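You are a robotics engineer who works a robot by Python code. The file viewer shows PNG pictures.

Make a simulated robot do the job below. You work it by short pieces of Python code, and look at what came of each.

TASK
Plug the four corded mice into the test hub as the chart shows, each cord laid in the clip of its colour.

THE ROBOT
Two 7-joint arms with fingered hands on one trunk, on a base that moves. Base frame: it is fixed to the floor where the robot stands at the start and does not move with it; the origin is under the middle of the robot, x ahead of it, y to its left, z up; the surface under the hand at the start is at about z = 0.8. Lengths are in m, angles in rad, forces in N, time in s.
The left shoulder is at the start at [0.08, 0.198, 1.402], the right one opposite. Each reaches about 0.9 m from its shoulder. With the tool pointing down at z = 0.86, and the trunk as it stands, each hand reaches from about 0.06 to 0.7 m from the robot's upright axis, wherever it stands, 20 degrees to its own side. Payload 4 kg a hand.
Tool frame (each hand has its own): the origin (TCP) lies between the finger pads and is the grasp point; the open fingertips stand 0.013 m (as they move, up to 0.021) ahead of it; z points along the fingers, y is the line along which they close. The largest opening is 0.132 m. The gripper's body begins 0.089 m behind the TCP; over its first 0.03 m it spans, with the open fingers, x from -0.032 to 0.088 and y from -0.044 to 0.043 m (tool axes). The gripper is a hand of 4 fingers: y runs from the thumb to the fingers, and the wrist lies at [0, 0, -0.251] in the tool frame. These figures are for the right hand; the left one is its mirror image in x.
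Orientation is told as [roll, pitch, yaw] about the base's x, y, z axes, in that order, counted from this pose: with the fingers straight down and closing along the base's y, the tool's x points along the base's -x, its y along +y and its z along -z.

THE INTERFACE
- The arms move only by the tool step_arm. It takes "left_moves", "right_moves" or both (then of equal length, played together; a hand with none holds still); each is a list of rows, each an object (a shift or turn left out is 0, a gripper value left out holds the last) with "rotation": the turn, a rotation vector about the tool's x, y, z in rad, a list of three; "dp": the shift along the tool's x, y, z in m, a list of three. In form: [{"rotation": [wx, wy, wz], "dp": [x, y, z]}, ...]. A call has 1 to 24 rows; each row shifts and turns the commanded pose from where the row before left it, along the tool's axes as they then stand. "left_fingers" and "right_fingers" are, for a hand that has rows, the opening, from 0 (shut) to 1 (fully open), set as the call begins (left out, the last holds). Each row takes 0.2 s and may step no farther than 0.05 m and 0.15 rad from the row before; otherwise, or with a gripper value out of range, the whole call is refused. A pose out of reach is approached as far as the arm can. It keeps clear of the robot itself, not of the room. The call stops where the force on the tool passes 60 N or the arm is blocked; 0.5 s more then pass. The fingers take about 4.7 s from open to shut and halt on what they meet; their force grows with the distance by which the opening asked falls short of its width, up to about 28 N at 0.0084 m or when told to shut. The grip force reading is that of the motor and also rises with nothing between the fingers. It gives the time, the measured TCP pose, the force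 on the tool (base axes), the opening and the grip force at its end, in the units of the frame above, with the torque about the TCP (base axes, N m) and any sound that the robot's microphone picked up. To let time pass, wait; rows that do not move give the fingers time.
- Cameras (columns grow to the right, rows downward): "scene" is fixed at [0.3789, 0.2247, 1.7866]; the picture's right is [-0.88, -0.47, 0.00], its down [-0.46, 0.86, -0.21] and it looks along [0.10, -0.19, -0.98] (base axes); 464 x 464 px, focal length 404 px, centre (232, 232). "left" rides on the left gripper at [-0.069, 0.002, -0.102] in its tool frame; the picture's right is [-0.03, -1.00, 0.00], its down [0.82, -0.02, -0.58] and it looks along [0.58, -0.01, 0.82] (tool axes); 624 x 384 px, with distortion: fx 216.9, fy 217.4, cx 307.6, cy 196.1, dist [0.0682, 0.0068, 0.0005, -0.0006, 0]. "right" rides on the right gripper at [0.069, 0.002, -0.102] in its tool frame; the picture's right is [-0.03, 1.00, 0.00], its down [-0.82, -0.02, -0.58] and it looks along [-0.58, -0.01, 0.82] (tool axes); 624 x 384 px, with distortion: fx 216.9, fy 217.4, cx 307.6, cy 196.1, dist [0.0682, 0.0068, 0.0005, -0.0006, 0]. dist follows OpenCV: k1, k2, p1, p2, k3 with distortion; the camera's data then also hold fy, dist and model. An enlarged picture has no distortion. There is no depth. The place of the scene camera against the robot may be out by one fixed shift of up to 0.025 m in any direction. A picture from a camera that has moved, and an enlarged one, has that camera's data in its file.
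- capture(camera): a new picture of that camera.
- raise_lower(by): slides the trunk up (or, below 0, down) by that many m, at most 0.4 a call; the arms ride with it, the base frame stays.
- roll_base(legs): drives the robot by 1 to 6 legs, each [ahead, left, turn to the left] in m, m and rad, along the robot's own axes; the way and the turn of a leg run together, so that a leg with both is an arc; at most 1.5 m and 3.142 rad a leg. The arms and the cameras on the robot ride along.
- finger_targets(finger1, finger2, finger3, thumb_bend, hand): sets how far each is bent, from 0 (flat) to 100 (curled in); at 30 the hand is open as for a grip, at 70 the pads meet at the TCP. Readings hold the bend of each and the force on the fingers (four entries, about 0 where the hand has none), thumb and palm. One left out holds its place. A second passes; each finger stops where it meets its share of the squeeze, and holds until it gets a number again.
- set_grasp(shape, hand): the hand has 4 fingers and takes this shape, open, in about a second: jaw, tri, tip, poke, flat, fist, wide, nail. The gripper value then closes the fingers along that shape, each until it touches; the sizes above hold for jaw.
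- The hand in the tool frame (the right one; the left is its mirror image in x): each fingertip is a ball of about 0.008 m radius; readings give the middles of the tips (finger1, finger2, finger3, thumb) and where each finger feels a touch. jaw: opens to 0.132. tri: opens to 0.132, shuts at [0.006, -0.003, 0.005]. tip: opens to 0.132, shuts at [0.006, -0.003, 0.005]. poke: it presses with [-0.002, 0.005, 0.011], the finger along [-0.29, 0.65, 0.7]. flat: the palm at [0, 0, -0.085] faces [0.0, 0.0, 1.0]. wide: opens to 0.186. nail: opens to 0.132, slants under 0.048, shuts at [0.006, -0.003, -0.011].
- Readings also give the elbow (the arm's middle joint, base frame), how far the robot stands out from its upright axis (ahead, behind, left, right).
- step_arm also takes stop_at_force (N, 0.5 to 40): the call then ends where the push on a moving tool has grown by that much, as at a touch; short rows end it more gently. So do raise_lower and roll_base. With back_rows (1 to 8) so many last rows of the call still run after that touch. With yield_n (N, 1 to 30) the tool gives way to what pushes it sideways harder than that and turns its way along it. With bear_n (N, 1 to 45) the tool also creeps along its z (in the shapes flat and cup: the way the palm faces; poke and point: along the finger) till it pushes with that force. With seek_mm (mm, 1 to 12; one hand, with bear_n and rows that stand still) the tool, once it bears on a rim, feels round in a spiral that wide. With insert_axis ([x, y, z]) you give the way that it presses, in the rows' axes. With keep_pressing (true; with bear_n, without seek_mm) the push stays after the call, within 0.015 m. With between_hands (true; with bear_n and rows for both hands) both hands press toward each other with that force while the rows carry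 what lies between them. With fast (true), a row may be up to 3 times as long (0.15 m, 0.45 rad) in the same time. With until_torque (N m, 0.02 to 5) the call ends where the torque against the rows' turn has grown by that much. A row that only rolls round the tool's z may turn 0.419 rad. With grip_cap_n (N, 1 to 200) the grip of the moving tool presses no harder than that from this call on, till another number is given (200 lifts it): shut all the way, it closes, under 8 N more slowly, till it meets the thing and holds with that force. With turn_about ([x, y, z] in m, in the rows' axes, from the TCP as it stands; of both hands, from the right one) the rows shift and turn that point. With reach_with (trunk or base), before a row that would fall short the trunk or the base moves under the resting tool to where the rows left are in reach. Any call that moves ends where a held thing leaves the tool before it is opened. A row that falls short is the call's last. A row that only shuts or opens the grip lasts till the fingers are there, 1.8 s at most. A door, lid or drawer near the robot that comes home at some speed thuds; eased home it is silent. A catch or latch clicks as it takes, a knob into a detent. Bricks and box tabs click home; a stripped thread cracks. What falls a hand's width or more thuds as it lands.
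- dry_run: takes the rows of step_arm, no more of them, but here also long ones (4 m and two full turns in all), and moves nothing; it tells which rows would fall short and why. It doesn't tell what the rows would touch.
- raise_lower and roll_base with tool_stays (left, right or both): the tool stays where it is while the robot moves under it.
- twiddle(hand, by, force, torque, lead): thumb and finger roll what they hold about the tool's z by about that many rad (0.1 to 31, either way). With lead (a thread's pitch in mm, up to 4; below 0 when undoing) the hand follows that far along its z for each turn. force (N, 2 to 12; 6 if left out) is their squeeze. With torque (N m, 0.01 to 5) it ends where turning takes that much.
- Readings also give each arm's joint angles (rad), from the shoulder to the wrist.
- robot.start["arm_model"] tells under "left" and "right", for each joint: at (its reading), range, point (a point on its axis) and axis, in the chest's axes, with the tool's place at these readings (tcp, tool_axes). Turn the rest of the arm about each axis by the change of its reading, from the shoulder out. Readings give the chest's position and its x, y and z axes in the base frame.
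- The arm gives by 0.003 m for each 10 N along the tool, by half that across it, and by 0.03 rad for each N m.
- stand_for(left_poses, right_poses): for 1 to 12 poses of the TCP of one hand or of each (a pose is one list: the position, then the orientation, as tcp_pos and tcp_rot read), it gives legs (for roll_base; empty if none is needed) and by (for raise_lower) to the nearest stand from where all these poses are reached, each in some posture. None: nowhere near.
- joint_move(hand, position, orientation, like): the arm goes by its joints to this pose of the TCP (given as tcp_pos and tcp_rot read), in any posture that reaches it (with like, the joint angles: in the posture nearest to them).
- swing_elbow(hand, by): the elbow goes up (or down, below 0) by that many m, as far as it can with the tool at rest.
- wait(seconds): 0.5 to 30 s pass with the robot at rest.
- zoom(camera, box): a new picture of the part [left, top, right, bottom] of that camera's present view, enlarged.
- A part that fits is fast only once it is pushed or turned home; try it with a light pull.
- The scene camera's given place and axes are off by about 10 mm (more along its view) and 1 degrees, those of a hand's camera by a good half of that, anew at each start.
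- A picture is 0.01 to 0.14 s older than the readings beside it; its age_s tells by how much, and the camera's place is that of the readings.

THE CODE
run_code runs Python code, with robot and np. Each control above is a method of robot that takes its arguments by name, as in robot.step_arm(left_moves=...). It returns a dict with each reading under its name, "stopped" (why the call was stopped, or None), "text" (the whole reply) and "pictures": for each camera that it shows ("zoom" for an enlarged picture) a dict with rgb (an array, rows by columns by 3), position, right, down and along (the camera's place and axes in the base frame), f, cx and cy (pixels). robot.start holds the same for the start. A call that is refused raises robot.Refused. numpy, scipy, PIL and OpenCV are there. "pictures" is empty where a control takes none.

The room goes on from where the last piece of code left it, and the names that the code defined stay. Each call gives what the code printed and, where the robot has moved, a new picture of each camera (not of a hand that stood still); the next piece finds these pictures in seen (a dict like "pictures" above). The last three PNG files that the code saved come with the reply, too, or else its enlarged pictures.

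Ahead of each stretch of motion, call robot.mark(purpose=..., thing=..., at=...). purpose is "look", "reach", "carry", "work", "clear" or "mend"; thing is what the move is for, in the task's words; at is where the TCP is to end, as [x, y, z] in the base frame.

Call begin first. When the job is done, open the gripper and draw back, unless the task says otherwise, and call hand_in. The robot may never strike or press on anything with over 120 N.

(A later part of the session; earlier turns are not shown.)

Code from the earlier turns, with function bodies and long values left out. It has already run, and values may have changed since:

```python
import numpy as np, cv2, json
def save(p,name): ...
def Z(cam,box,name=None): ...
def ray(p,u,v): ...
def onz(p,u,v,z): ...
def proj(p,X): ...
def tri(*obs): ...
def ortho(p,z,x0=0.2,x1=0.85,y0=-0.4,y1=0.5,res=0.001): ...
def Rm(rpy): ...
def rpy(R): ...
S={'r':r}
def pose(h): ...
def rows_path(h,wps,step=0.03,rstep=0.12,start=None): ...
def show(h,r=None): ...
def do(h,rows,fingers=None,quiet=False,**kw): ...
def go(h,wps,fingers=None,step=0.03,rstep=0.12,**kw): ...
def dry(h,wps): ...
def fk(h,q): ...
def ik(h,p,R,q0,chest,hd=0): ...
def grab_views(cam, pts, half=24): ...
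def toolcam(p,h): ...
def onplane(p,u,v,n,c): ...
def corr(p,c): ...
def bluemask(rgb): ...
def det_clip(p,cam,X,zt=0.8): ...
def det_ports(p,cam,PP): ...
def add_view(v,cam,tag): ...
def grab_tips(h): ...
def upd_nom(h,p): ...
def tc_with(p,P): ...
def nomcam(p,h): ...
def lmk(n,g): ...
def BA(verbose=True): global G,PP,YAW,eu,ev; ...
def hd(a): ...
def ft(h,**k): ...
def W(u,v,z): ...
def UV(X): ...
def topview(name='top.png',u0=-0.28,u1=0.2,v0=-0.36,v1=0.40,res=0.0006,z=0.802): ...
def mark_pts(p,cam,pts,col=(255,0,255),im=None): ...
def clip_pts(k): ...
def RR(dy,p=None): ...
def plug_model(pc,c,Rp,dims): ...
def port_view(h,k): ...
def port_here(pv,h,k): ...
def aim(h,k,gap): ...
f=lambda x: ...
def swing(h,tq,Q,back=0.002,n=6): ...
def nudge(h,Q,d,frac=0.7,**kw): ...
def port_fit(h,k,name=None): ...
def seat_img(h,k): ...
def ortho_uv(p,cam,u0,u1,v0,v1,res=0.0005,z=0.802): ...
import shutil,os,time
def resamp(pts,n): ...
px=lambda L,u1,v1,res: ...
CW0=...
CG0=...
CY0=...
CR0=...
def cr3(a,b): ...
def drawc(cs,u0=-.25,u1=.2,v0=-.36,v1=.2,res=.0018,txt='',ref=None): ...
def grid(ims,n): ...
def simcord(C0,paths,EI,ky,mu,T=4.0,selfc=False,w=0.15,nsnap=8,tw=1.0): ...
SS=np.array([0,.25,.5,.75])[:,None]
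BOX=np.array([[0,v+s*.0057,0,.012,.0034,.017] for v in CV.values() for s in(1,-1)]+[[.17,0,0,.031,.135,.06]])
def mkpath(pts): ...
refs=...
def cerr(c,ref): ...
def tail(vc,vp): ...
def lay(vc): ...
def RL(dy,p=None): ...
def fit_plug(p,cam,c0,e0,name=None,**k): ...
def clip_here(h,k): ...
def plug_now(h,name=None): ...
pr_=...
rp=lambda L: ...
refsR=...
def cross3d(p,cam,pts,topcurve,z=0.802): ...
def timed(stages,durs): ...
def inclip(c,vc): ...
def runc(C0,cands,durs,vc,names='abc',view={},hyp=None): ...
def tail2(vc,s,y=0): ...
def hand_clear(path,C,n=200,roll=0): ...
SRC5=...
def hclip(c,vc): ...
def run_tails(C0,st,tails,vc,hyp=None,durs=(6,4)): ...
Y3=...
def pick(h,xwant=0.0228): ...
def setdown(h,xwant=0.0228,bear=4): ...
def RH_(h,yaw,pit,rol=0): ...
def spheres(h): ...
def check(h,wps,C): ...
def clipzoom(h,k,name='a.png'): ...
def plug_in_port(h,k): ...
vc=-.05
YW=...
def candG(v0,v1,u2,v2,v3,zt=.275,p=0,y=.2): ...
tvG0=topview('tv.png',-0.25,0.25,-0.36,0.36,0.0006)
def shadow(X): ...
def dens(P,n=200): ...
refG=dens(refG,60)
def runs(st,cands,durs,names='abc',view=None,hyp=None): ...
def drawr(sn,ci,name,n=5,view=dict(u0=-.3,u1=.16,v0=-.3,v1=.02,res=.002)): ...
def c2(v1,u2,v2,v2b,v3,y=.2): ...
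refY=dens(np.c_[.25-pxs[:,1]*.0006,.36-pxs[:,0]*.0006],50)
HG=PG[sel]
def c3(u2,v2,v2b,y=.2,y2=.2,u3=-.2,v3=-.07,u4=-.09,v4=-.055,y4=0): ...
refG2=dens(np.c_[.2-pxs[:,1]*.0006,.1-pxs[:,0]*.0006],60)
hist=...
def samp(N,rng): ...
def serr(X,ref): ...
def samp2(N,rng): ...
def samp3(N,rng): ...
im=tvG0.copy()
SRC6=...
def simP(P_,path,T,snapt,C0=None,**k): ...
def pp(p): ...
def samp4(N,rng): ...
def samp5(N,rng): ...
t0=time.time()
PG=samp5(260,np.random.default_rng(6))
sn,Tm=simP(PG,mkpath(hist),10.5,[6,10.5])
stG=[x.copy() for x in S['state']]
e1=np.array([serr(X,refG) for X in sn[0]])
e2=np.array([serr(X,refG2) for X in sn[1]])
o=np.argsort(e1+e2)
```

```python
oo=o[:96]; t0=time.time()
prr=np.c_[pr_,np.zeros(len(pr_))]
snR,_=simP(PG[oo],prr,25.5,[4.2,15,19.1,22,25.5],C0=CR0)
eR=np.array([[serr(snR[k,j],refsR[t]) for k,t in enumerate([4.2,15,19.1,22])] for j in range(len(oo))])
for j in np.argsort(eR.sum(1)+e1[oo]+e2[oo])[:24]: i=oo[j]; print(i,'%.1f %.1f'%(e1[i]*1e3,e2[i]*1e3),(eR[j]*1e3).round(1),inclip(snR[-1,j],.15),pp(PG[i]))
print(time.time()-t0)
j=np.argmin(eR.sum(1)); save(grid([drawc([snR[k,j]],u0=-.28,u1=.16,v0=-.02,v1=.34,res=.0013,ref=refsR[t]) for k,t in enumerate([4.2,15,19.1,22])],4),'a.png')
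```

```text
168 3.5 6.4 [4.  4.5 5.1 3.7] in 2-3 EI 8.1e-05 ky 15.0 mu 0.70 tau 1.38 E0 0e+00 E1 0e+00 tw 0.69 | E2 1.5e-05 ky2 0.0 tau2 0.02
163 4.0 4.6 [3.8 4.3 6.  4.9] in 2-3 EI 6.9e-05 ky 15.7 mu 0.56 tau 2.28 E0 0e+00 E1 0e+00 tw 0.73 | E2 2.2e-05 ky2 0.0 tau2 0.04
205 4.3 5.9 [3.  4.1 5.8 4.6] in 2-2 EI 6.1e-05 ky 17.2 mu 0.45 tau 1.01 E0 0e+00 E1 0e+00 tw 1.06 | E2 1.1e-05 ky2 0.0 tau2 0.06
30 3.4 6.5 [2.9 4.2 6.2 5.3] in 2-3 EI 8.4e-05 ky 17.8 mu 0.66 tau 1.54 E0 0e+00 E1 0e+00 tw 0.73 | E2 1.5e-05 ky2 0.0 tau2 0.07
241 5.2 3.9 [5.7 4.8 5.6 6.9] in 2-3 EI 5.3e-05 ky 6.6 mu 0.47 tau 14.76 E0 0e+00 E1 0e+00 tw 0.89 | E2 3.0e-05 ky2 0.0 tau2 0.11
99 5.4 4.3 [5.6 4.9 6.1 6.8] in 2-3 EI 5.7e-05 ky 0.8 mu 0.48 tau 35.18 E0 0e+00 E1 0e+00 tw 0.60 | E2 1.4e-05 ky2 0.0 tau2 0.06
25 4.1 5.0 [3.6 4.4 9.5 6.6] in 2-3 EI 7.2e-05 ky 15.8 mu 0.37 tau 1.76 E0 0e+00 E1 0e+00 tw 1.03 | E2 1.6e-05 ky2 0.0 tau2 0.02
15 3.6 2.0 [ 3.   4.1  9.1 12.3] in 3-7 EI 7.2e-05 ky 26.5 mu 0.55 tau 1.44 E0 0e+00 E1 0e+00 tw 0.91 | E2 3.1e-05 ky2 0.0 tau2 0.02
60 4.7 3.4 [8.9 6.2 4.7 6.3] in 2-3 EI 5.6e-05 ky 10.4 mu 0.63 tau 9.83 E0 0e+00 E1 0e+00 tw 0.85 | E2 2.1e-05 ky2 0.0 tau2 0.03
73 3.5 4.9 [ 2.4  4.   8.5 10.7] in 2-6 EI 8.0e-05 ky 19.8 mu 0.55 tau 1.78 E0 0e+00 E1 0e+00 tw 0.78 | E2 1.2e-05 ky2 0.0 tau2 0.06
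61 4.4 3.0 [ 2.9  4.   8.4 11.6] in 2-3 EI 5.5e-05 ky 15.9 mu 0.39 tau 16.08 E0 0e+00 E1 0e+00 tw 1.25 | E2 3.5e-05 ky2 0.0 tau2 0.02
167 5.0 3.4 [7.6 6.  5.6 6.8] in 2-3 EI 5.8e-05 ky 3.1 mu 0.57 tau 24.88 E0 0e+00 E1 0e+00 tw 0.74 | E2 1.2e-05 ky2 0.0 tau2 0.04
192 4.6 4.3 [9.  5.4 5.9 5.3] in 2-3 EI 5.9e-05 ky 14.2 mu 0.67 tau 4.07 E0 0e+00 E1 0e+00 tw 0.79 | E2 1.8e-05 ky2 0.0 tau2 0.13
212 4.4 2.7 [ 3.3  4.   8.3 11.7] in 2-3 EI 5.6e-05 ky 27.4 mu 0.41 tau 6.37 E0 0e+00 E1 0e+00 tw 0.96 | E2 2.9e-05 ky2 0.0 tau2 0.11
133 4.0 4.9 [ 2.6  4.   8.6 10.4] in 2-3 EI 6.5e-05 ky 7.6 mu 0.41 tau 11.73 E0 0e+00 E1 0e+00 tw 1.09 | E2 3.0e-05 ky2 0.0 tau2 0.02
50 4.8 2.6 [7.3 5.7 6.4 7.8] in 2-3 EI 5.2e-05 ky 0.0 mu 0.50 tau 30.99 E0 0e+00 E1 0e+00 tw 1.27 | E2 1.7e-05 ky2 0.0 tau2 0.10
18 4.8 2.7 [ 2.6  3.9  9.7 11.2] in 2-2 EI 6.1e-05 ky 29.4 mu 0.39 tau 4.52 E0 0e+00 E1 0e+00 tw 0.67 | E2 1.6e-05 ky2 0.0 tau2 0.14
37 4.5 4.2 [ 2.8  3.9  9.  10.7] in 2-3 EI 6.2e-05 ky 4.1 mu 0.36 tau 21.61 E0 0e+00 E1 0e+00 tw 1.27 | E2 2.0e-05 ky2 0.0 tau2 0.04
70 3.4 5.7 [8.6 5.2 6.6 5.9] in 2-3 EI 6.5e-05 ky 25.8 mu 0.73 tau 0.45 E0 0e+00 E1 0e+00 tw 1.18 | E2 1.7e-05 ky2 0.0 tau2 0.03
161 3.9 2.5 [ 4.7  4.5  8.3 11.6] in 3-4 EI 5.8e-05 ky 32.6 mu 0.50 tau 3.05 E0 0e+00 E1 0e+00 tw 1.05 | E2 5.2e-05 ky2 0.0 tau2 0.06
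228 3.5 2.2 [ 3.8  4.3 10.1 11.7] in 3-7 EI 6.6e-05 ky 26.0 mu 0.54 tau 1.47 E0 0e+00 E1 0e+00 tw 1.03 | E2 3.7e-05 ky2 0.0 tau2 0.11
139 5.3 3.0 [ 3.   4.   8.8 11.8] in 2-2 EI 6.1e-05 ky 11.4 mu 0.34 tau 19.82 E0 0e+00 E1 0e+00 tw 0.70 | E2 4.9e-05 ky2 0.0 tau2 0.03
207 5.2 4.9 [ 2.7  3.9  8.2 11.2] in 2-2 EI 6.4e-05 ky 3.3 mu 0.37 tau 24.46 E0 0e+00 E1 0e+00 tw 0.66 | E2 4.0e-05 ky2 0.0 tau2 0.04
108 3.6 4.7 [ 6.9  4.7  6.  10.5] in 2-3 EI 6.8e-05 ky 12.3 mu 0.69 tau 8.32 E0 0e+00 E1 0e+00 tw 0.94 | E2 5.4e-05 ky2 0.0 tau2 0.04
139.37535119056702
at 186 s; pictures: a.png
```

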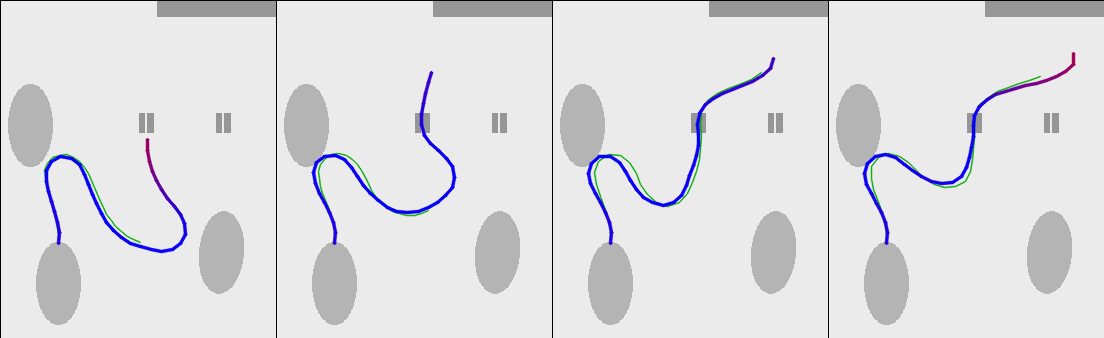

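```python
WC=dens(np.array([(-.115,.047,.002),(-.05,.042,.002),(-.022,.035,.002),(-.007,.01,.002),(-.018,-.02,.002),(-.04,-.05,.002),(-.048,-.10,.002),(-.04,-.133,.002),(-.012,-.149,.002),(.012,-.149,.003),(.034,-.126,.009),(.046,-.10,.0125),(.0565,-.078,.017),(.07,-.05,.023),(.09,-.026,.029),(.105,-.02,.032)]),34)
SRC7=SRC6.replace("for j in(1,2,3,4,5)]","for j in(1,2,3,4,5,6)]").replace("Rot.from_euler('ZY',tr[...,3:5].reshape(-1,2))","Rot.from_euler('ZYX',tr[...,3:6].reshape(-1,3))")
SRC7=SRC7.replace("            Tm=np.maximum","            c=(x[:,1:]+x[:,:-1])/2; pw=np.nonzero(((c[:,:,None]-(WC[1:]+WC[:-1])/2)**2).sum(-1)<.0135**2)\n            Tm=np.maximum")
SRC7=SRC7.replace("        v+=F*(dt/m)","""        if len(pw[0]):
            b,i,j=pw; p1=x[b,i];d1=x[b,i+1]-p1;p2=WC[j];d2=WC[j+1]-p2;r_=p1-p2
            A_=(d1*d1).sum(1);E_=(d2*d2).sum(1);B_=(d1*d2).sum(1);C_=(d1*r_).sum(1);F_=(d2*r_).sum(1)
            s=np.clip((B_*F_-C_*E_)/(A_*E_-B_*B_+1e-14),0,1);t=np.clip((B_*s+F_)/E_,0,1);s=np.clip((B_*t-C_)/A_,0,1)[:,None];t=t[:,None]
            g=r_+d1*s-d2*t;dn=np.sqrt((g*g).sum(1,keepdims=True))+1e-9;fn=kc*np.maximum(0,.0037-dn); vv=v[b,i]*(1-s)+v[b,i+1]*s; g=fn*g/dn-vv*np.minimum(.3*fn/(np.sqrt((vv*vv).sum(1,keepdims=True))+1e-9),.2)
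            np.add.at(F,(b,i),g*(1-s)); np.add.at(F,(b,i+1),g*s)
        v+=F*(dt/m)""")
# coarse path table (memory and speed)
SRC7=SRC7.replace("ts=np.linspace(0,1,n);","ts=np.linspace(0,1,n//5+2);").replace("0.08/dt","0.08/dt/5").replace(".reshape(n,B,3,3)",".reshape(len(ts),B,3,3)").replace("tr[it,:,:3]","(tr[it//5,:,:3]*(1-it%5/5)+tr[it//5+1,:,:3]*(it%5/5))").replace("RT[it]","RT[it//5]")
exec(SRC7)
def timed6(stages,durs):
    f=lambda p: tuple(p)+(0,)*(6-len(p)); out=[(0,*f(stages[0][0]))]; t=0
    for st,du in zip(stages,durs):
        P=np.array([out[-1][1:]]+[f(p) for p in st],float); d=np.cumsum(np.linalg.norm(np.diff(P,axis=0)*[1,1,1,.05,.05,.05],axis=1)+.005)
        out+=[(t+(du-.3)*s/d[-1],*p) for s,p in zip(d,P[1:])]; t+=du; out.append((t,*P[-1]))
    return mkpath(out)
def runs(st,cands,durs,hyp=None,pr=True):
    hyp=HG if hyp is None else hyp; paths=[timed6(c,durs) for c in cands for _ in hyp]; n=len(hyp)
    sn,Tm=simP(np.concatenate([hyp]*len(cands)),paths,sum(durs),list(np.cumsum(durs)),selfc=True,state=[np.concatenate([a]*len(cands)) for a in st])
    for ci in range(len(cands) if pr else 0):
        out=[]
        for j in range(n):
            X=dens(sn[-1,ci*n+j],400); i=np.argmax(X[:,0]<0); out.append('%s|v%.0f z%.0f zm%.0f'%(inclip(sn[-1,ci*n+j],vc),X[i,1]*1e3,X[i,2]*1e3,X[:250,2].max()*1e3))
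        print(ci,out,'T%.2f'%Tm[ci*n:ci*n+n,0].max())
    return sn
sel=[168,163,205,15,241]; HG=PG[sel]; st1=[x[sel] for x in stG]
gs=(-.251,-.158,.2455,.19,-.09)
tw_=[(u-.0065*np.sin(p),-v,z-.8-.0065*np.cos(p),-y,p,-r) for u,v,z,y,p,r in YW]
TG=[[(-.022,vc,.022,0,0),(-.022,vc,.028,0,0),(.017,vc,.026,-.2,.04),(.017,vc,.0105,-.26,.04)],tw_[:8],tw_[8:]+[(.093,-.1,.0315,0,0),(.105,-.1,.0315,0,0)]]
def c4(a,b): return [[gs]+a,b+[(-.022,-.05,.035,0,0)]]+TG
cs_=[c4([(-.251,-.158,.075,.19,-.09)],[(-.2,-.07,.05,.1),(-.09,-.055,.035)]),
 c4([(-.251,-.21,.2,.19,-.09),(-.251,-.24,.06,.19)],[(-.2,-.12,.045,.1),(-.09,-.06,.035)]),
 c4([(-.28,-.19,.2,.19,-.09),(-.31,-.21,.06,.19)],[(-.25,-.12,.045,.1),(-.09,-.06,.035)]),
 c4([(-.251,-.24,.23,.19,-.09),(-.251,-.28,.06,.19)],[(-.2,-.15,.045,.5),(-.09,-.07,.035,.3)]),
 c4([(-.2,-.16,.1,.5,-.09)],[(-.12,-.09,.05,.5),(-.06,-.06,.035,.3)]),
 c4([(-.251,-.21,.2,.6,-.09),(-.251,-.22,.04,1.4)],[(-.2,-.08,.03,1.2),(-.09,-.05,.03,.5)])]
t0=time.time(); snA=runs(st1,cs_,(3,4,6,7,6)); print(time.time()-t0)
for k,nm in zip((0,1,2),'abc'): drawr(snA,k,nm+'.png')
```

```text
0 ['out|v-134 z10 zm16', 'out|v-138 z14 zm25', 'out|v-138 z13 zm21', 'out|v-74 z3 zm15', 'out|v-139 z8 zm14'] T0.05
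1 ['out|v-135 z9 zm14', 'out|v-138 z12 zm21', 'out|v-138 z11 zm18', 'out|v-77 z4 zm15', 'out|v-139 z8 zm14'] T0.05
2 ['out|v-131 z10 zm14', 'out|v-137 z9 zm15', 'out|v-137 z9 zm13', 'out|v-74 z3 zm26', 'out|v-138 z9 zm13'] T0.06
3 ['out|v-136 z9 zm14', 'out|v-137 z10 zm17', 'out|v-138 z9 zm13', 'out|v-75 z4 zm23', 'out|v-139 z8 zm13'] T0.05
4 ['out|v-136 z11 zm19', 'out|v-141 z21 zm34', 'out|v-138 z13 zm22', 'out|v-74 z3 zm15', 'out|v-139 z7 zm16'] T0.05
5 ['out|v-137 z9 zm15', 'out|v-138 z14 zm24', 'out|v-138 z12 zm20', 'out|v-74 z3 zm15', 'out|v-139 z8 zm14'] T0.05
63.318647623062134
at 186 s; pictures: a.png, b.png, c.png
```

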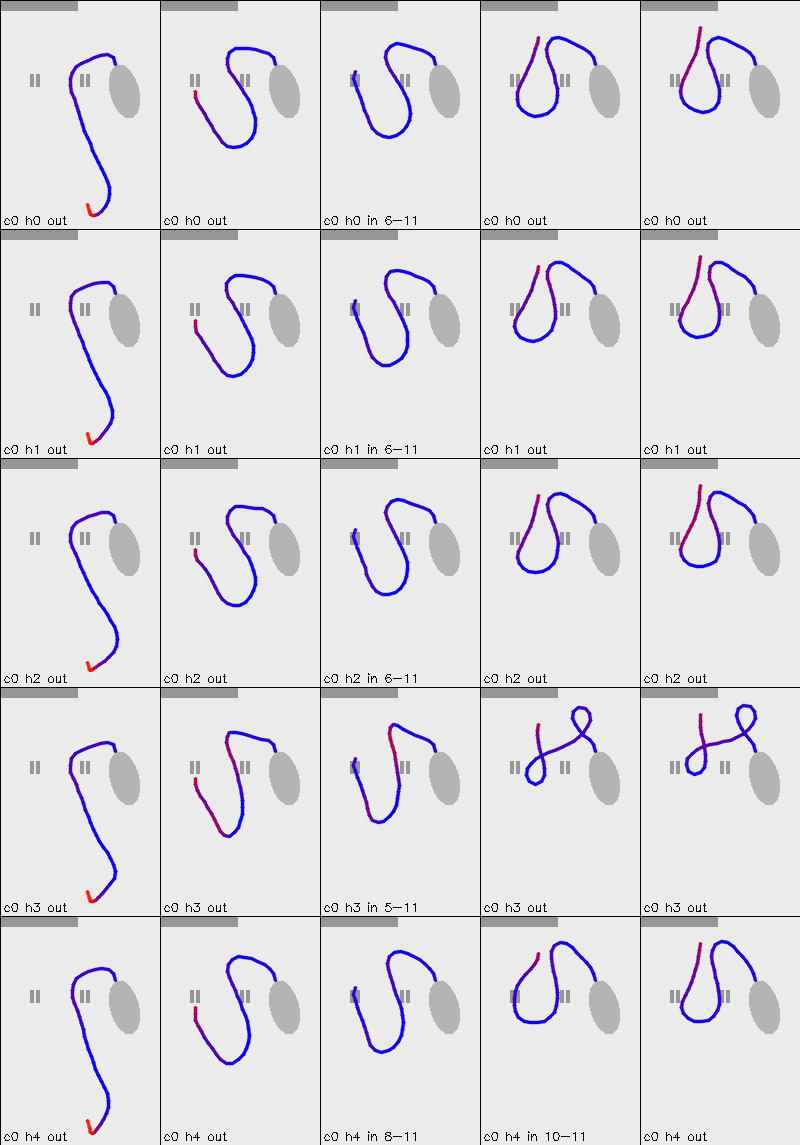

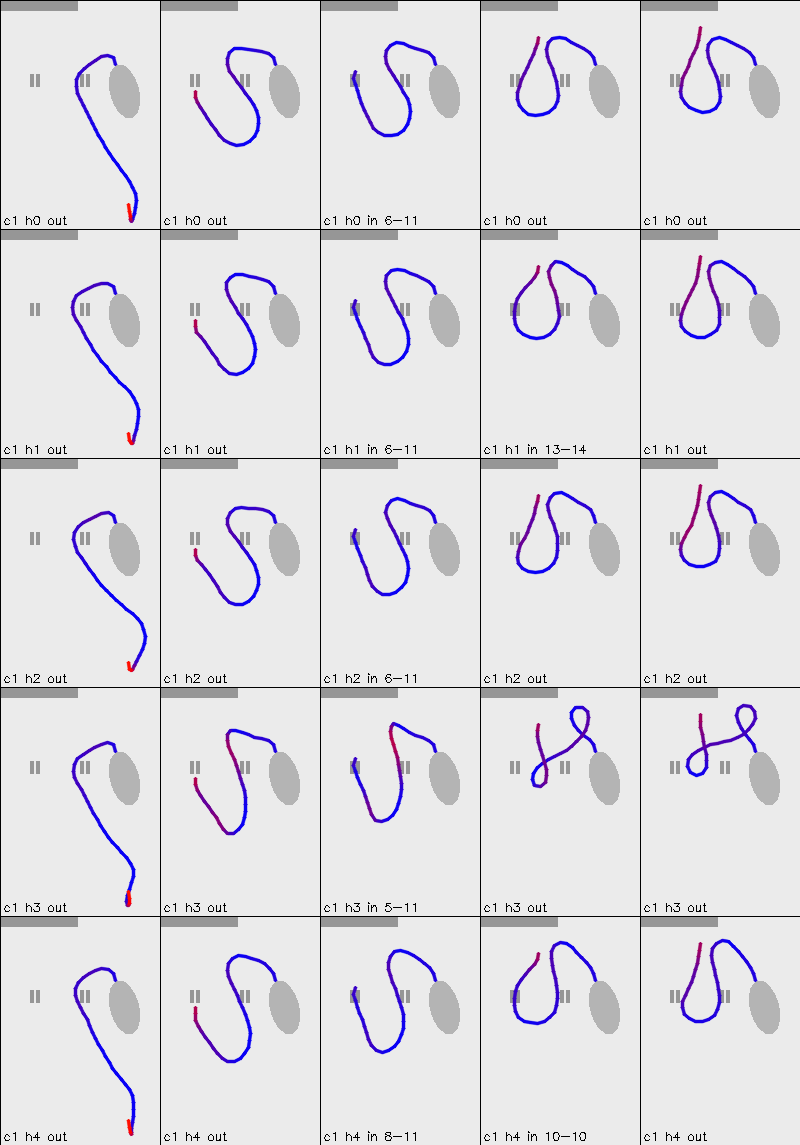

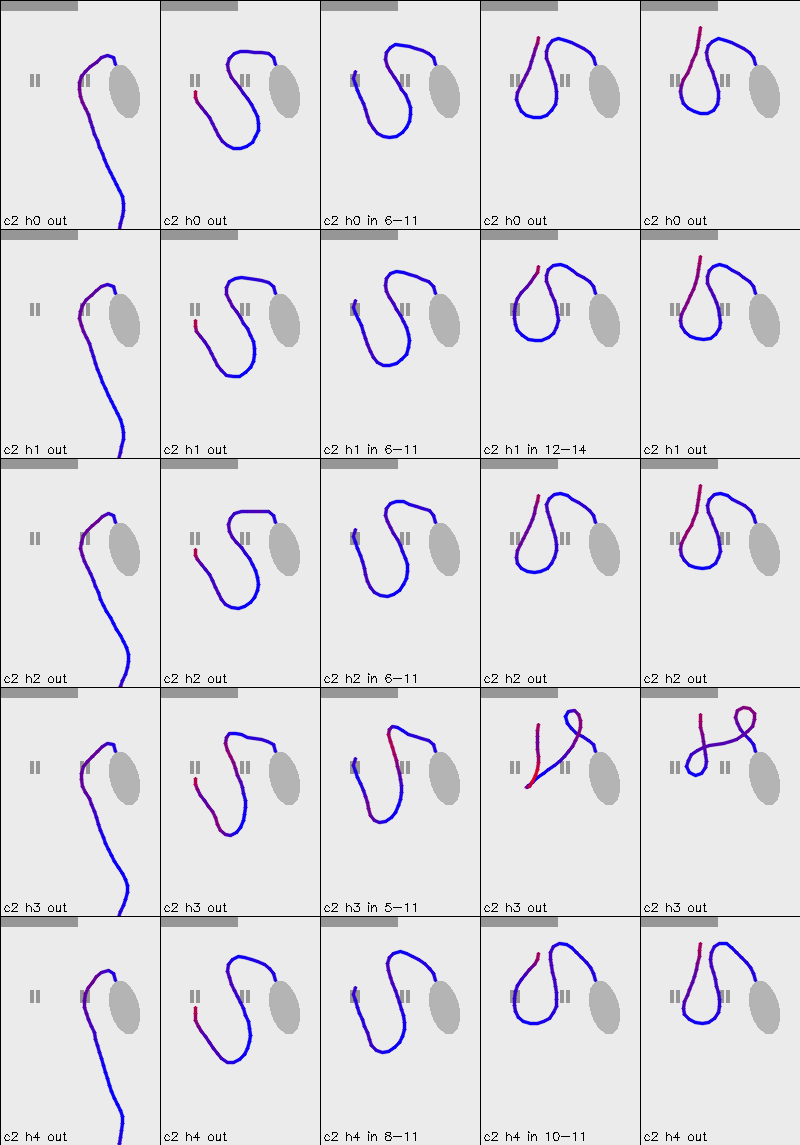

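```python
t0=time.time()
twy=[(u,-v,z,-y,p,-r) for u,v,z,y,p,r in tw_]
YC=Y3[:2]+[[(-.022,.05,.022,0,0),(-.022,.05,.028,0,0),(.017,.05,.026,.1,.04),(.017,.05,.0105,.26,.04)],twy[:8],twy[8:]+[(.093,.1,.0315,0,0),(.105,.1,.0315,0,0)]]
WC0=WC.copy(); WC=WC0[WC0[:,1]<-.14][-1:]*0+0; WC=(WC0*[1,-1,1])[19:]
snY,_=simP(HG,timed6(YC,(4,3,7,7,7)),28,[14,21,28],C0=CY0); WC=WC0
print([[inclip(snY[k,j],.05) for k in(1,2)] for j in range(5)],[round(serr(snY[-1,j],refY)*1e3,1) for j in range(5)])
_=runs(st1,[cs_[0][:2]+[TG[0]]],(3,4,6),pr=False); st2=[x.copy() for x in S['state']]
s0=(.017,vc,.0105,-.26,.04); fin=[(.085,-.1,.0315,0,0),(.093,-.1,.0315,0,0),(.105,-.1,.0315,0,0)]
ts_=[[[s0,(.028,-.058,.012,-.8,-.2),(.034,-.08,.02,-1.1,-.3),(.042,-.12,.024,-1.2,-.2),(.055,-.17,.018,-1.2,0)],[(.075,-.15,.02,-.8,-.1),(.085,-.12,.028,-.4,-.2)],fin],
 [[s0,(.028,-.058,.012,-.8,-.2,.3),(.034,-.08,.02,-1.1,-.3,.5),(.042,-.12,.024,-1.2,-.2,.5),(.055,-.17,.018,-1.2,0,.5)],[(.075,-.15,.02,-.8,-.1,.5),(.085,-.12,.028,-.4,-.2,.3)],fin],
 [[s0,(.028,-.058,.012,-.8,-.2,-.3),(.034,-.08,.02,-1.1,-.3,-.5),(.042,-.12,.024,-1.2,-.2,-.5),(.055,-.17,.018,-1.2,0,-.5)],[(.075,-.15,.02,-.8,-.1,-.5),(.085,-.12,.028,-.4,-.2,-.3)],fin],
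 [[s0,(.028,-.046,.012,.4,-.1),(.04,-.02,.012,1.1,0),(.045,.02,.012,1.3,0)],[(.06,-.03,.03,.6,-.5),(.075,-.07,.04,0,-.5)],fin],
 [[s0]+[p[:5]+(.5,) for p in tw_[:7]],[tw_[7][:5]+(.5,)],fin],
 [[s0]+[p[:5]+(-.5,) for p in tw_[:7]],[tw_[7][:5]+(-.5,)],fin]]
snB=runs(st2,ts_,(6,3,5)); print(time.time()-t0)
print([[[inclip(snB[k,c*5+j],vc) for j in range(5)] for k in(0,1)] for c in range(len(ts_))])
for k,nm in zip((0,3),'ab'): drawr(snB,k,nm+'.png',view=dict(u0=-.16,u1=.16,v0=-.28,v1=.06,res=.0016))
```

```text
[['in 2-6', 'out'], ['in 2-5', 'in 5-9'], ['in 2-5', 'in 4-8'], ['in 2-5', 'in 4-9'], ['in 2-5', 'in 3-7']] [np.float64(11.5), np.float64(5.9), np.float64(6.2), np.float64(5.6), np.float64(5.7)]
0 ['out|v-137 z9 zm14', 'out|v-135 z7 zm26', 'out|v-137 z5 zm22', 'out|v-81 z4 zm15', 'in 7-13|v-136 z5 zm18'] T0.05
1 ['out|v-137 z9 zm15', 'out|v-138 z6 zm25', 'out|v-138 z5 zm21', 'out|v-79 z4 zm15', 'in 7-12|v-136 z6 zm18'] T0.03
2 ['out|v-136 z9 zm15', 'out|v-135 z8 zm29', 'out|v-134 z5 zm23', 'out|v-80 z4 zm15', 'in 8-13|v-136 z6 zm18'] T0.04
3 ['out|v-133 z12 zm18', 'out|v-139 z17 zm28', 'in 20-25|v-132 z14 zm20', 'out|v-68 z2 zm15', 'out|v-139 z8 zm14'] T0.03
4 ['out|v-136 z10 zm16', 'out|v-139 z18 zm30', 'out|v-138 z12 zm21', 'out|v-74 z3 zm15', 'out|v-139 z8 zm14'] T0.03
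5 ['out|v-136 z9 zm15', 'out|v-138 z13 zm23', 'out|v-138 z12 zm21', 'out|v-76 z3 zm15', 'out|v-139 z8 zm14'] T0.03
66.69759941101074
[[['out', 'in 3-10', 'in 3-10', 'out', 'in 3-9'], ['out', 'out', 'out', 'out', 'in 7-10']], [['out', 'in 3-10', 'in 4-11', 'out', 'in 4-10'], ['out', 'out', 'out', 'out', 'in 9-12']], [['out', 'in 3-9', 'in 3-10', 'in 6-13', 'in 3-8'], ['out', 'in 18-21', 'in 19-22', 'out', 'in 6-10']], [['in 14-20', 'in 14-20', 'out', 'in 22-34', 'in 5-10'], ['in 19-21', 'in 11-13', 'out', 'out', 'in 6-7']], [['out', 'in 10-12', 'out', 'out', 'in 5-6'], ['out', 'out', 'out', 'out', 'in 10-11']], [['in 14-14', 'in 11-12', 'out', 'out', 'in 6-7'], ['out', 'out', 'out', 'out', 'in 9-10']]]
at 186 s; pictures: a.png, b.png
```

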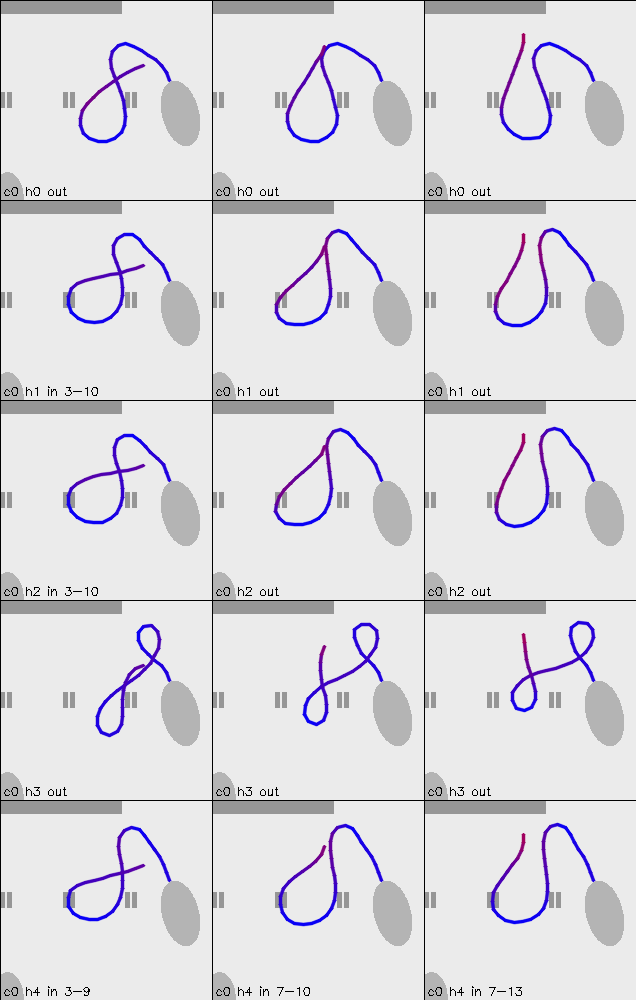

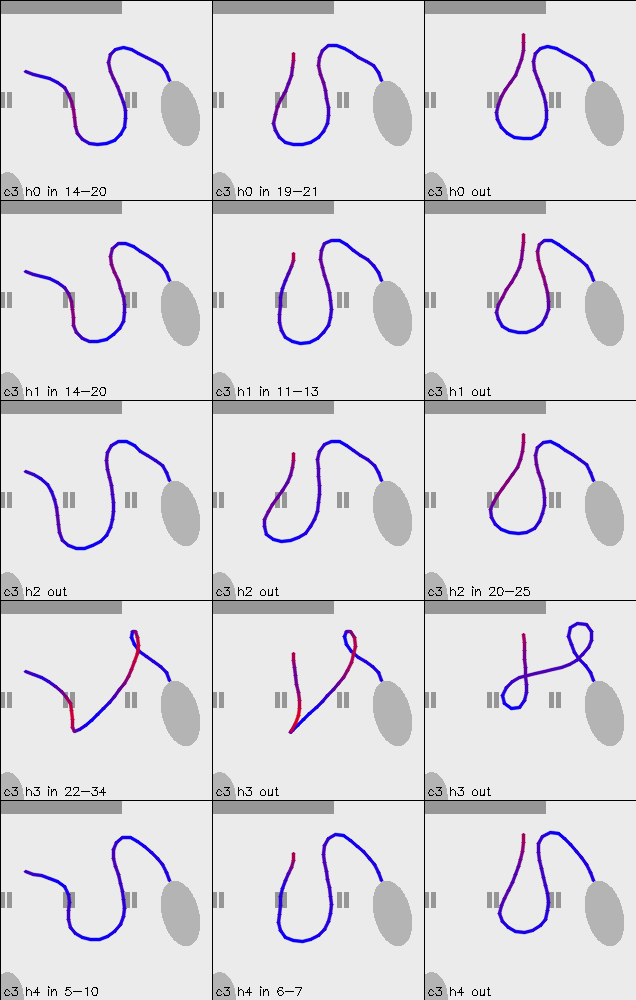

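```python
t0=time.time(); BOX0=BOX.copy(); WC=WC0.copy(); m=(WC[:,0]>.02)&(WC[:,0]<.08); WC[m,2]-=.003; WC1=WC.copy()
BOX=np.vstack([BOX0,[0,vc,.010,.012,.004,.004]])
_=runs(st2,[[[s0]+tw_[:8],TG[2]]],(7,6)); stl=[x.copy() for x in S['state']]; BOX=BOX0
pe=(.105,-.1,.0315,0,0); snL=runs(stl,[[[pe,pe],[pe]]],(1,5)); drawr(snL,0,'a.png',view=dict(u0=-.16,u1=.16,v0=-.28,v1=.06,res=.0016))
cs_=[c4([(-.22,-.02,.2,.0,-.09),(-.2,.0,.06,-.8)],[(-.19,-.1,.04,-1.0),(-.1,-.12,.04,-.2),(-.05,-.07,.035,.2)]),
     c4([(-.15,.06,.2,.0,-.09),(-.12,.1,.07,-.8)],[(-.14,-.0,.06,-1.3),(-.12,-.09,.04,-.8),(-.05,-.07,.035,0)]),
     c4([(-.15,.06,.2,.5,-.09),(-.1,.1,.07,1.)],[(-.06,.05,.05,0),(-.04,-.02,.04,-.3)]),
     c4([(-.2,-.02,.2,.2,-.09),(-.18,.0,.07,.2)],[(-.08,-.03,.04,0)])]
snA=runs(st1,cs_,(3,4,6,7,6)); print(time.time()-t0)
for k,nm in zip((1,2),'bc'): drawr(snA,k,nm+'.png',view=dict(u0=-.22,u1=.16,v0=-.28,v1=.12,res=.002))
```

```text
0 ['in 2-5|v-136 z6 zm13', 'in 2-5|v-133 z4 zm18', 'in 2-5|v-135 z4 zm16', 'in 2-5|v-128 z6 zm36', 'in 2-5|v-134 z4 zm14'] T0.02
0 ['in 12-18|v-138 z7 zm20', 'in 16-20|v-131 z5 zm22', 'in 16-19|v-132 z4 zm17', 'out|v-106 z2 zm18', 'in 7-12|v-134 z4 zm13'] T0.03
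0 ['out|v-137 z14 zm25', 'out|v-141 z20 zm36', 'out|v-138 z13 zm24', 'out|v-81 z4 zm12', 'out|v-138 z7 zm12'] T0.05
1 ['out|v-138 z15 zm28', 'out|v-150 z18 zm40', 'out|v-146 z22 zm37', 'out|v-79 z3 zm12', 'out|v-133 z4 zm16'] T0.05
2 ['out|v-130 z17 zm27', 'out|v-142 z21 zm37', 'out|v-150 z12 zm34', 'out|v-71 z3 zm12', 'out|v-139 z4 zm15'] T0.05
3 ['out|v-134 z15 zm25', 'out|v-144 z22 zm38', 'out|v-144 z22 zm35', 'out|v-75 z3 zm12', 'out|v-133 z4 zm16'] T0.05
65.21213793754578
at 186 s; pictures: a.png, b.png, c.png
```

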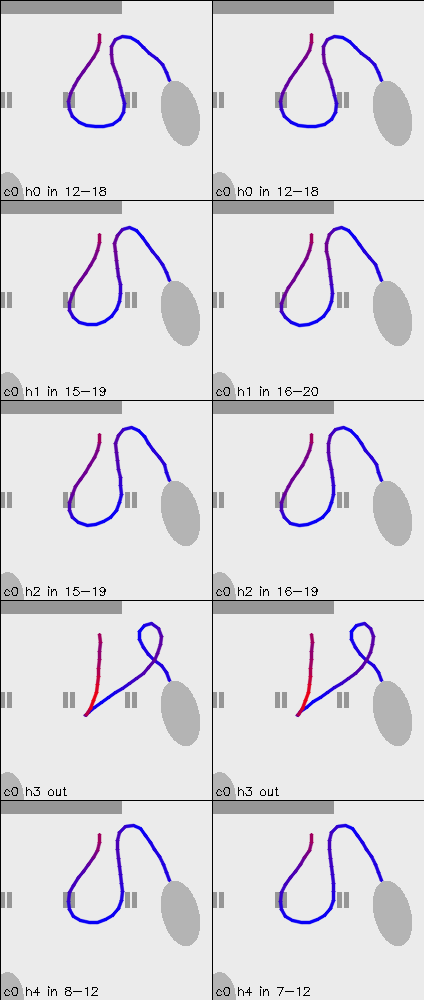

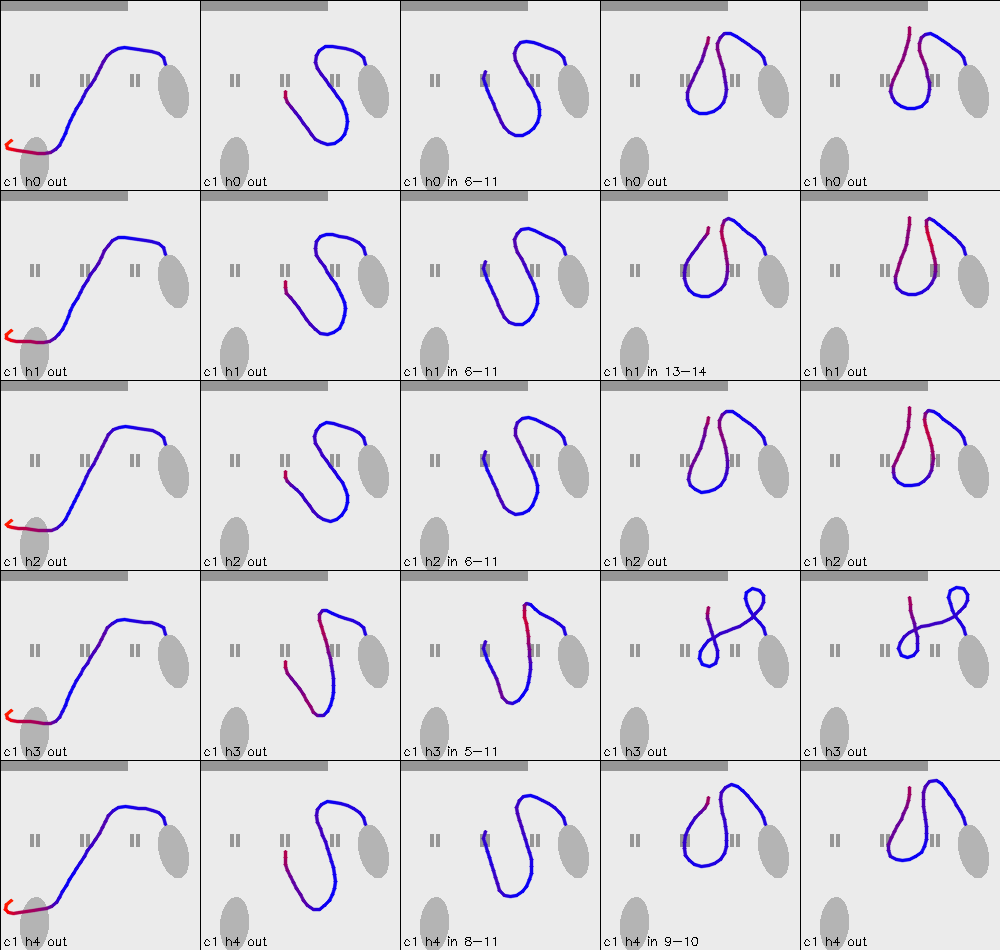

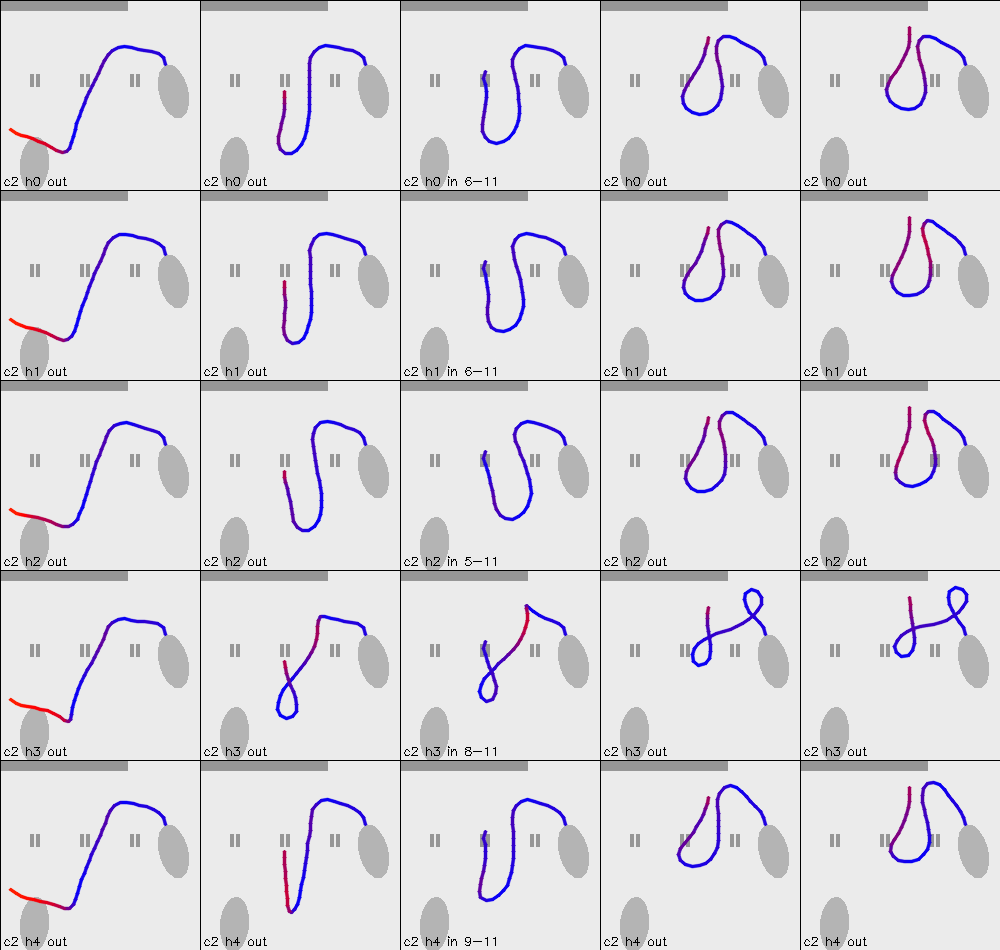

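```python
SRC8=SRC7.replace("            g=fn*g-vv*np.minimum(muc*fn/vn,0.2)\n","            gn=np.c_[g*fn,fn]; np.add.at(FN,(nb[0],nb[1]),gn*(1-sb)); np.add.at(FN,(nb[0],nb[1]+1),gn*sb); g=fn*g-(fn>0)*.03*g*(vv*g).sum(1,keepdims=True)\n")
SRC8=SRC8.replace("        if len(nb[0]):","        FN=np.zeros((B,NS+1,4))\n        if len(nb[0]):")
SRC8=SRC8.replace("g=fn*g/dn-vv*np.minimum(.3*fn/(np.sqrt((vv*vv).sum(1,keepdims=True))+1e-9),.2)","g=fn*g/dn; gn=np.c_[g,fn]*.6; np.add.at(FN,(b,i),gn*(1-s)); np.add.at(FN,(b,i+1),gn*s)")
SRC8=SRC8.replace("        v+=F*(dt/m); vz=","        v+=F*(dt/m); ic=np.nonzero(FN[...,3]>0); gn=FN[ic]; nn=gn[:,:3]/(np.sqrt((gn[:,:3]**2).sum(1,keepdims=True))+1e-12); vv=v[ic]; vt=vv-nn*(vv*nn).sum(1,keepdims=True); v[ic]=vv-vt*np.minimum(1,muc*gn[:,3:]*(dt/m)/(np.sqrt((vt*vt).sum(1,keepdims=True))+1e-12)); vz=")
exec(SRC8); print(SS.ravel())
t0=time.time()
ts_=[[[s0]+tw_[:7],[tw_[7]],TG[2]],
 [[s0,(.028,-.058,.012,-.8,-.2),(.034,-.08,.02,-1.1,-.3),(.042,-.12,.024,-1.2,-.2),(.052,-.15,.022,-1.1,0)],[(.07,-.135,.024,-.8,-.2),(.085,-.115,.028,-.4,-.3)],fin],
 [[s0]+tw_[:3]+[(.045,-.065,.024,-.5,-.6),(.052,-.09,.028,-.7,-.6),(.068,-.12,.028,-.7,-.5)],[(.085,-.125,.022,-.5,-.2)],fin],
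 [[s0]+tw_[:7],[tw_[7],(.1,-.1,.02,0,0)],[(.09,-.1,.025,0,-.1)]+fin[1:]],
 [[s0]+[(p[0],-.05,p[2],0,p[4]) for p in tw_[:4]]+[(.052,-.052,.028,0,-.68),(.063,-.06,.034,-.1,-.68),(.073,-.08,.039,-.2,-.62)],[tw_[7]],TG[2]],
 [[s0]+[(p[0],p[1],p[2],-.6,p[4]) for p in tw_[:7]],[tw_[7]],TG[2]]]
snB=runs(st2,ts_,(6,2,5)); print(time.time()-t0)
for c in range(len(ts_)): print([[inclip(snB[k,c*5+j],vc) for j in range(5)] for k in(0,1)])
for k,nm in zip((0,2),'ab'): drawr(snB,k,nm+'.png',view=dict(u0=-.16,u1=.16,v0=-.28,v1=.06,res=.0016))
```

```text
[0.   0.25 0.5  0.75]
0 ['out|v-135 z11 zm17', 'out|v-137 z16 zm26', 'out|v-138 z12 zm20', 'out|v-74 z3 zm12', 'in 9-13|v-139 z4 zm13'] T0.04
1 ['out|v-135 z8 zm12', 'out|v-136 z8 zm12', 'out|v-136 z8 zm12', 'out|v-152 z20 zm44', 'out|v-137 z7 zm11'] T0.08
2 ['out|v-136 z13 zm22', 'in 7-12|v-136 z4 zm18', 'in 10-14|v-137 z7 zm15', 'in 8-14|v-127 z6 zm34', 'in 5-10|v-137 z4 zm14'] T0.02
3 ['out|v-134 z12 zm18', 'out|v-135 z6 zm26', 'out|v-138 z12 zm21', 'out|v-75 z3 zm12', 'in 8-13|v-138 z4 zm13'] T0.04
4 ['out|v-135 z10 zm17', 'out|v-138 z16 zm27', 'out|v-138 z13 zm21', 'out|v-72 z3 zm12', 'in 9-13|v-139 z4 zm13'] T0.03
5 ['out|v-134 z12 zm18', 'out|v-137 z14 zm25', 'out|v-138 z12 zm20', 'out|v-81 z2 zm12', 'in 9-13|v-138 z4 zm13'] T0.04
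36.6129047870636
[['in 9-10', 'in 8-10', 'in 10-11', 'in 12-13', 'in 5-6'], ['in 12-14', 'in 11-12', 'in 12-14', 'out', 'in 9-10']]
[['out', 'out', 'out', 'out', 'out'], ['out', 'out', 'out', 'out', 'out']]
[['in 8-9', 'in 8-8', 'in 8-9', 'in 10-10', 'in 6-7'], ['in 9-10', 'in 8-10', 'in 9-10', 'in 7-11', 'in 7-8']]
[['in 9-11', 'in 8-10', 'in 10-11', 'in 12-13', 'in 5-7'], ['out', 'in 11-13', 'out', 'out', 'in 10-11']]
[['in 10-12', 'in 9-11', 'in 11-12', 'in 14-15', 'in 6-7'], ['in 13-15', 'in 11-13', 'out', 'out', 'in 10-10']]
[['in 8-10', 'in 8-10', 'in 9-11', 'in 11-12', 'in 6-7'], ['in 11-13', 'in 11-12', 'in 11-14', 'out', 'in 10-10']]
at 186 s; pictures: a.png, b.png
```

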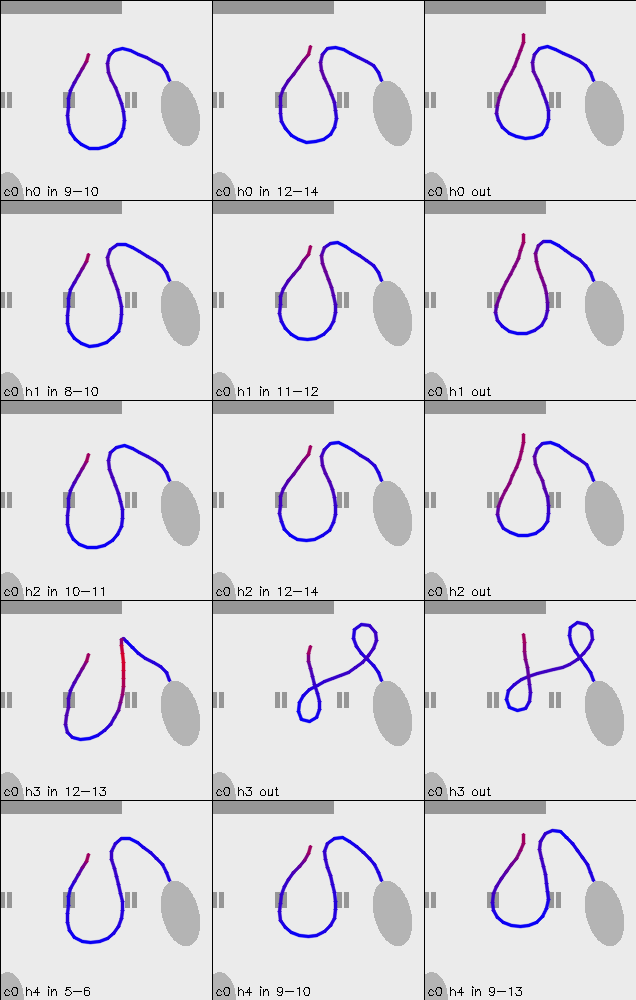

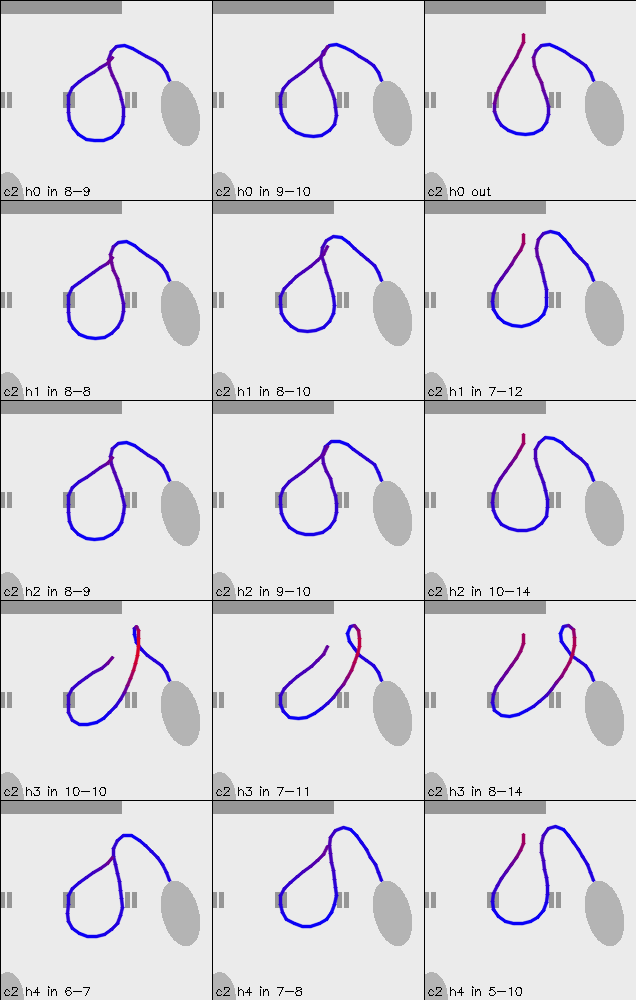

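```python
TZ=[TG[0],tw_[:3]+[(.045,-.065,.024,-.5,-.6),(.052,-.09,.028,-.7,-.6),(.068,-.12,.028,-.7,-.5),(.085,-.125,.022,-.5,-.2)],fin]
def c5(a,b): return [[gs]+a,b+[(-.022,-.05,.033,0,0)]]+TZ
dn=(-.251,-.158,.0755,.19,-.09)
cs_=[c5([dn],[(-.2,-.07,.05,.1),(-.09,-.055,.035)]),
 c5([dn],[(-.14,-.1,.045,.4),(-.06,-.06,.035,.2)]),
 c5([dn],[(-.25,-.06,.035,.2),(-.15,-.03,.025,0),(-.08,-.04,.03,-.2)]),
 c5([dn],[(-.25,-.06,.075,.2),(-.1,-.0,.06,0),(-.06,-.02,.04,-.2)]),
 c5([dn],[(-.2,-.13,.025,.8),(-.1,-.04,.025,1.),(-.05,-.02,.033,.5)]),
 c5([(-.28,-.19,.2,.19,-.09),(-.31,-.21,.06,.19)],[(-.25,-.12,.045,.1),(-.09,-.06,.035)]),
 c5([(-.251,-.2,.245,.19,-.09),(-.251,-.2,.075,.19)],[(-.2,-.1,.045,.1),(-.09,-.06,.035)]),
 c5([dn],[(-.2,-.07,.05,-.6),(-.09,-.04,.035,-.8),(-.04,-.05,.035,-.6)])]
t0=time.time(); snA=runs(st1,cs_,(3,4,6,8,4)); print(time.time()-t0)
for c in range(len(cs_)): print([inclip(snA[3,c*5+j],vc) for j in range(5)])
save(grid([drawc([snA[k,c*5+j] for j in(0,1,2)],txt='c%d'%c,u0=-.18,u1=.13,v0=-.26,v1=0,res=.0018) for k in(1,3) for c in range(8)],8),'a.png')
```

```text
0 ['in 12-16|v-136 z13 zm21', 'in 8-13|v-137 z5 zm19', 'in 11-15|v-138 z10 zm16', 'out|v-84 z3 zm13', 'in 5-10|v-137 z4 zm14'] T0.05
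1 ['in 11-15|v-136 z13 zm21', 'in 7-13|v-137 z5 zm21', 'in 11-14|v-138 z10 zm16', 'out|v-89 z3 zm14', 'in 5-10|v-137 z4 zm14'] T0.05
2 ['out|v-136 z14 zm23', 'in 8-13|v-137 z5 zm19', 'in 10-14|v-137 z8 zm15', 'out|v-96 z2 zm15', 'in 6-10|v-138 z4 zm13'] T0.05
3 ['in 11-15|v-136 z13 zm21', 'in 9-13|v-137 z11 zm21', 'in 11-14|v-138 z10 zm17', 'out|v-74 z2 zm12', 'in 6-10|v-138 z4 zm13'] T0.05
4 ['in 11-15|v-136 z13 zm22', 'in 7-12|v-136 z5 zm20', 'in 11-14|v-138 z10 zm16', 'out|v-93 z3 zm14', 'in 6-10|v-137 z4 zm15'] T0.05
5 ['in 11-15|v-131 z10 zm13', 'in 9-13|v-136 z7 zm11', 'in 10-14|v-138 z7 zm10', 'in 7-14|v-129 z8 zm36', 'in 7-10|v-138 z4 zm12'] T0.06
6 ['in 11-15|v-135 z11 zm18', 'in 9-13|v-136 z6 zm13', 'in 10-14|v-138 z8 zm12', 'out|v-98 z2 zm16', 'in 5-10|v-137 z4 zm14'] T0.05
7 ['in 11-15|v-137 z13 zm21', 'in 8-13|v-138 z7 zm23', 'in 10-14|v-138 z10 zm16', 'out|v-97 z2 zm15', 'in 6-10|v-137 z4 zm14'] T0.05
75.91414546966553
['in 9-11', 'in 9-10', 'in 9-10', 'in 8-12', 'in 7-8']
['in 9-10', 'in 8-10', 'in 9-10', 'in 7-11', 'in 7-8']
['in 9-11', 'in 9-10', 'in 9-10', 'in 8-12', 'in 8-8']
['in 10-11', 'in 9-10', 'in 9-11', 'in 9-12', 'in 8-8']
['in 9-11', 'in 8-10', 'in 9-10', 'in 7-11', 'in 7-9']
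['in 9-11', 'in 9-10', 'in 9-10', 'in 7-11', 'in 8-8']
['in 9-10', 'in 9-10', 'in 9-10', 'in 8-12', 'in 7-8']
['in 9-11', 'in 9-10', 'in 9-10', 'in 7-12', 'in 8-8']
at 186 s; pictures: a.png
```

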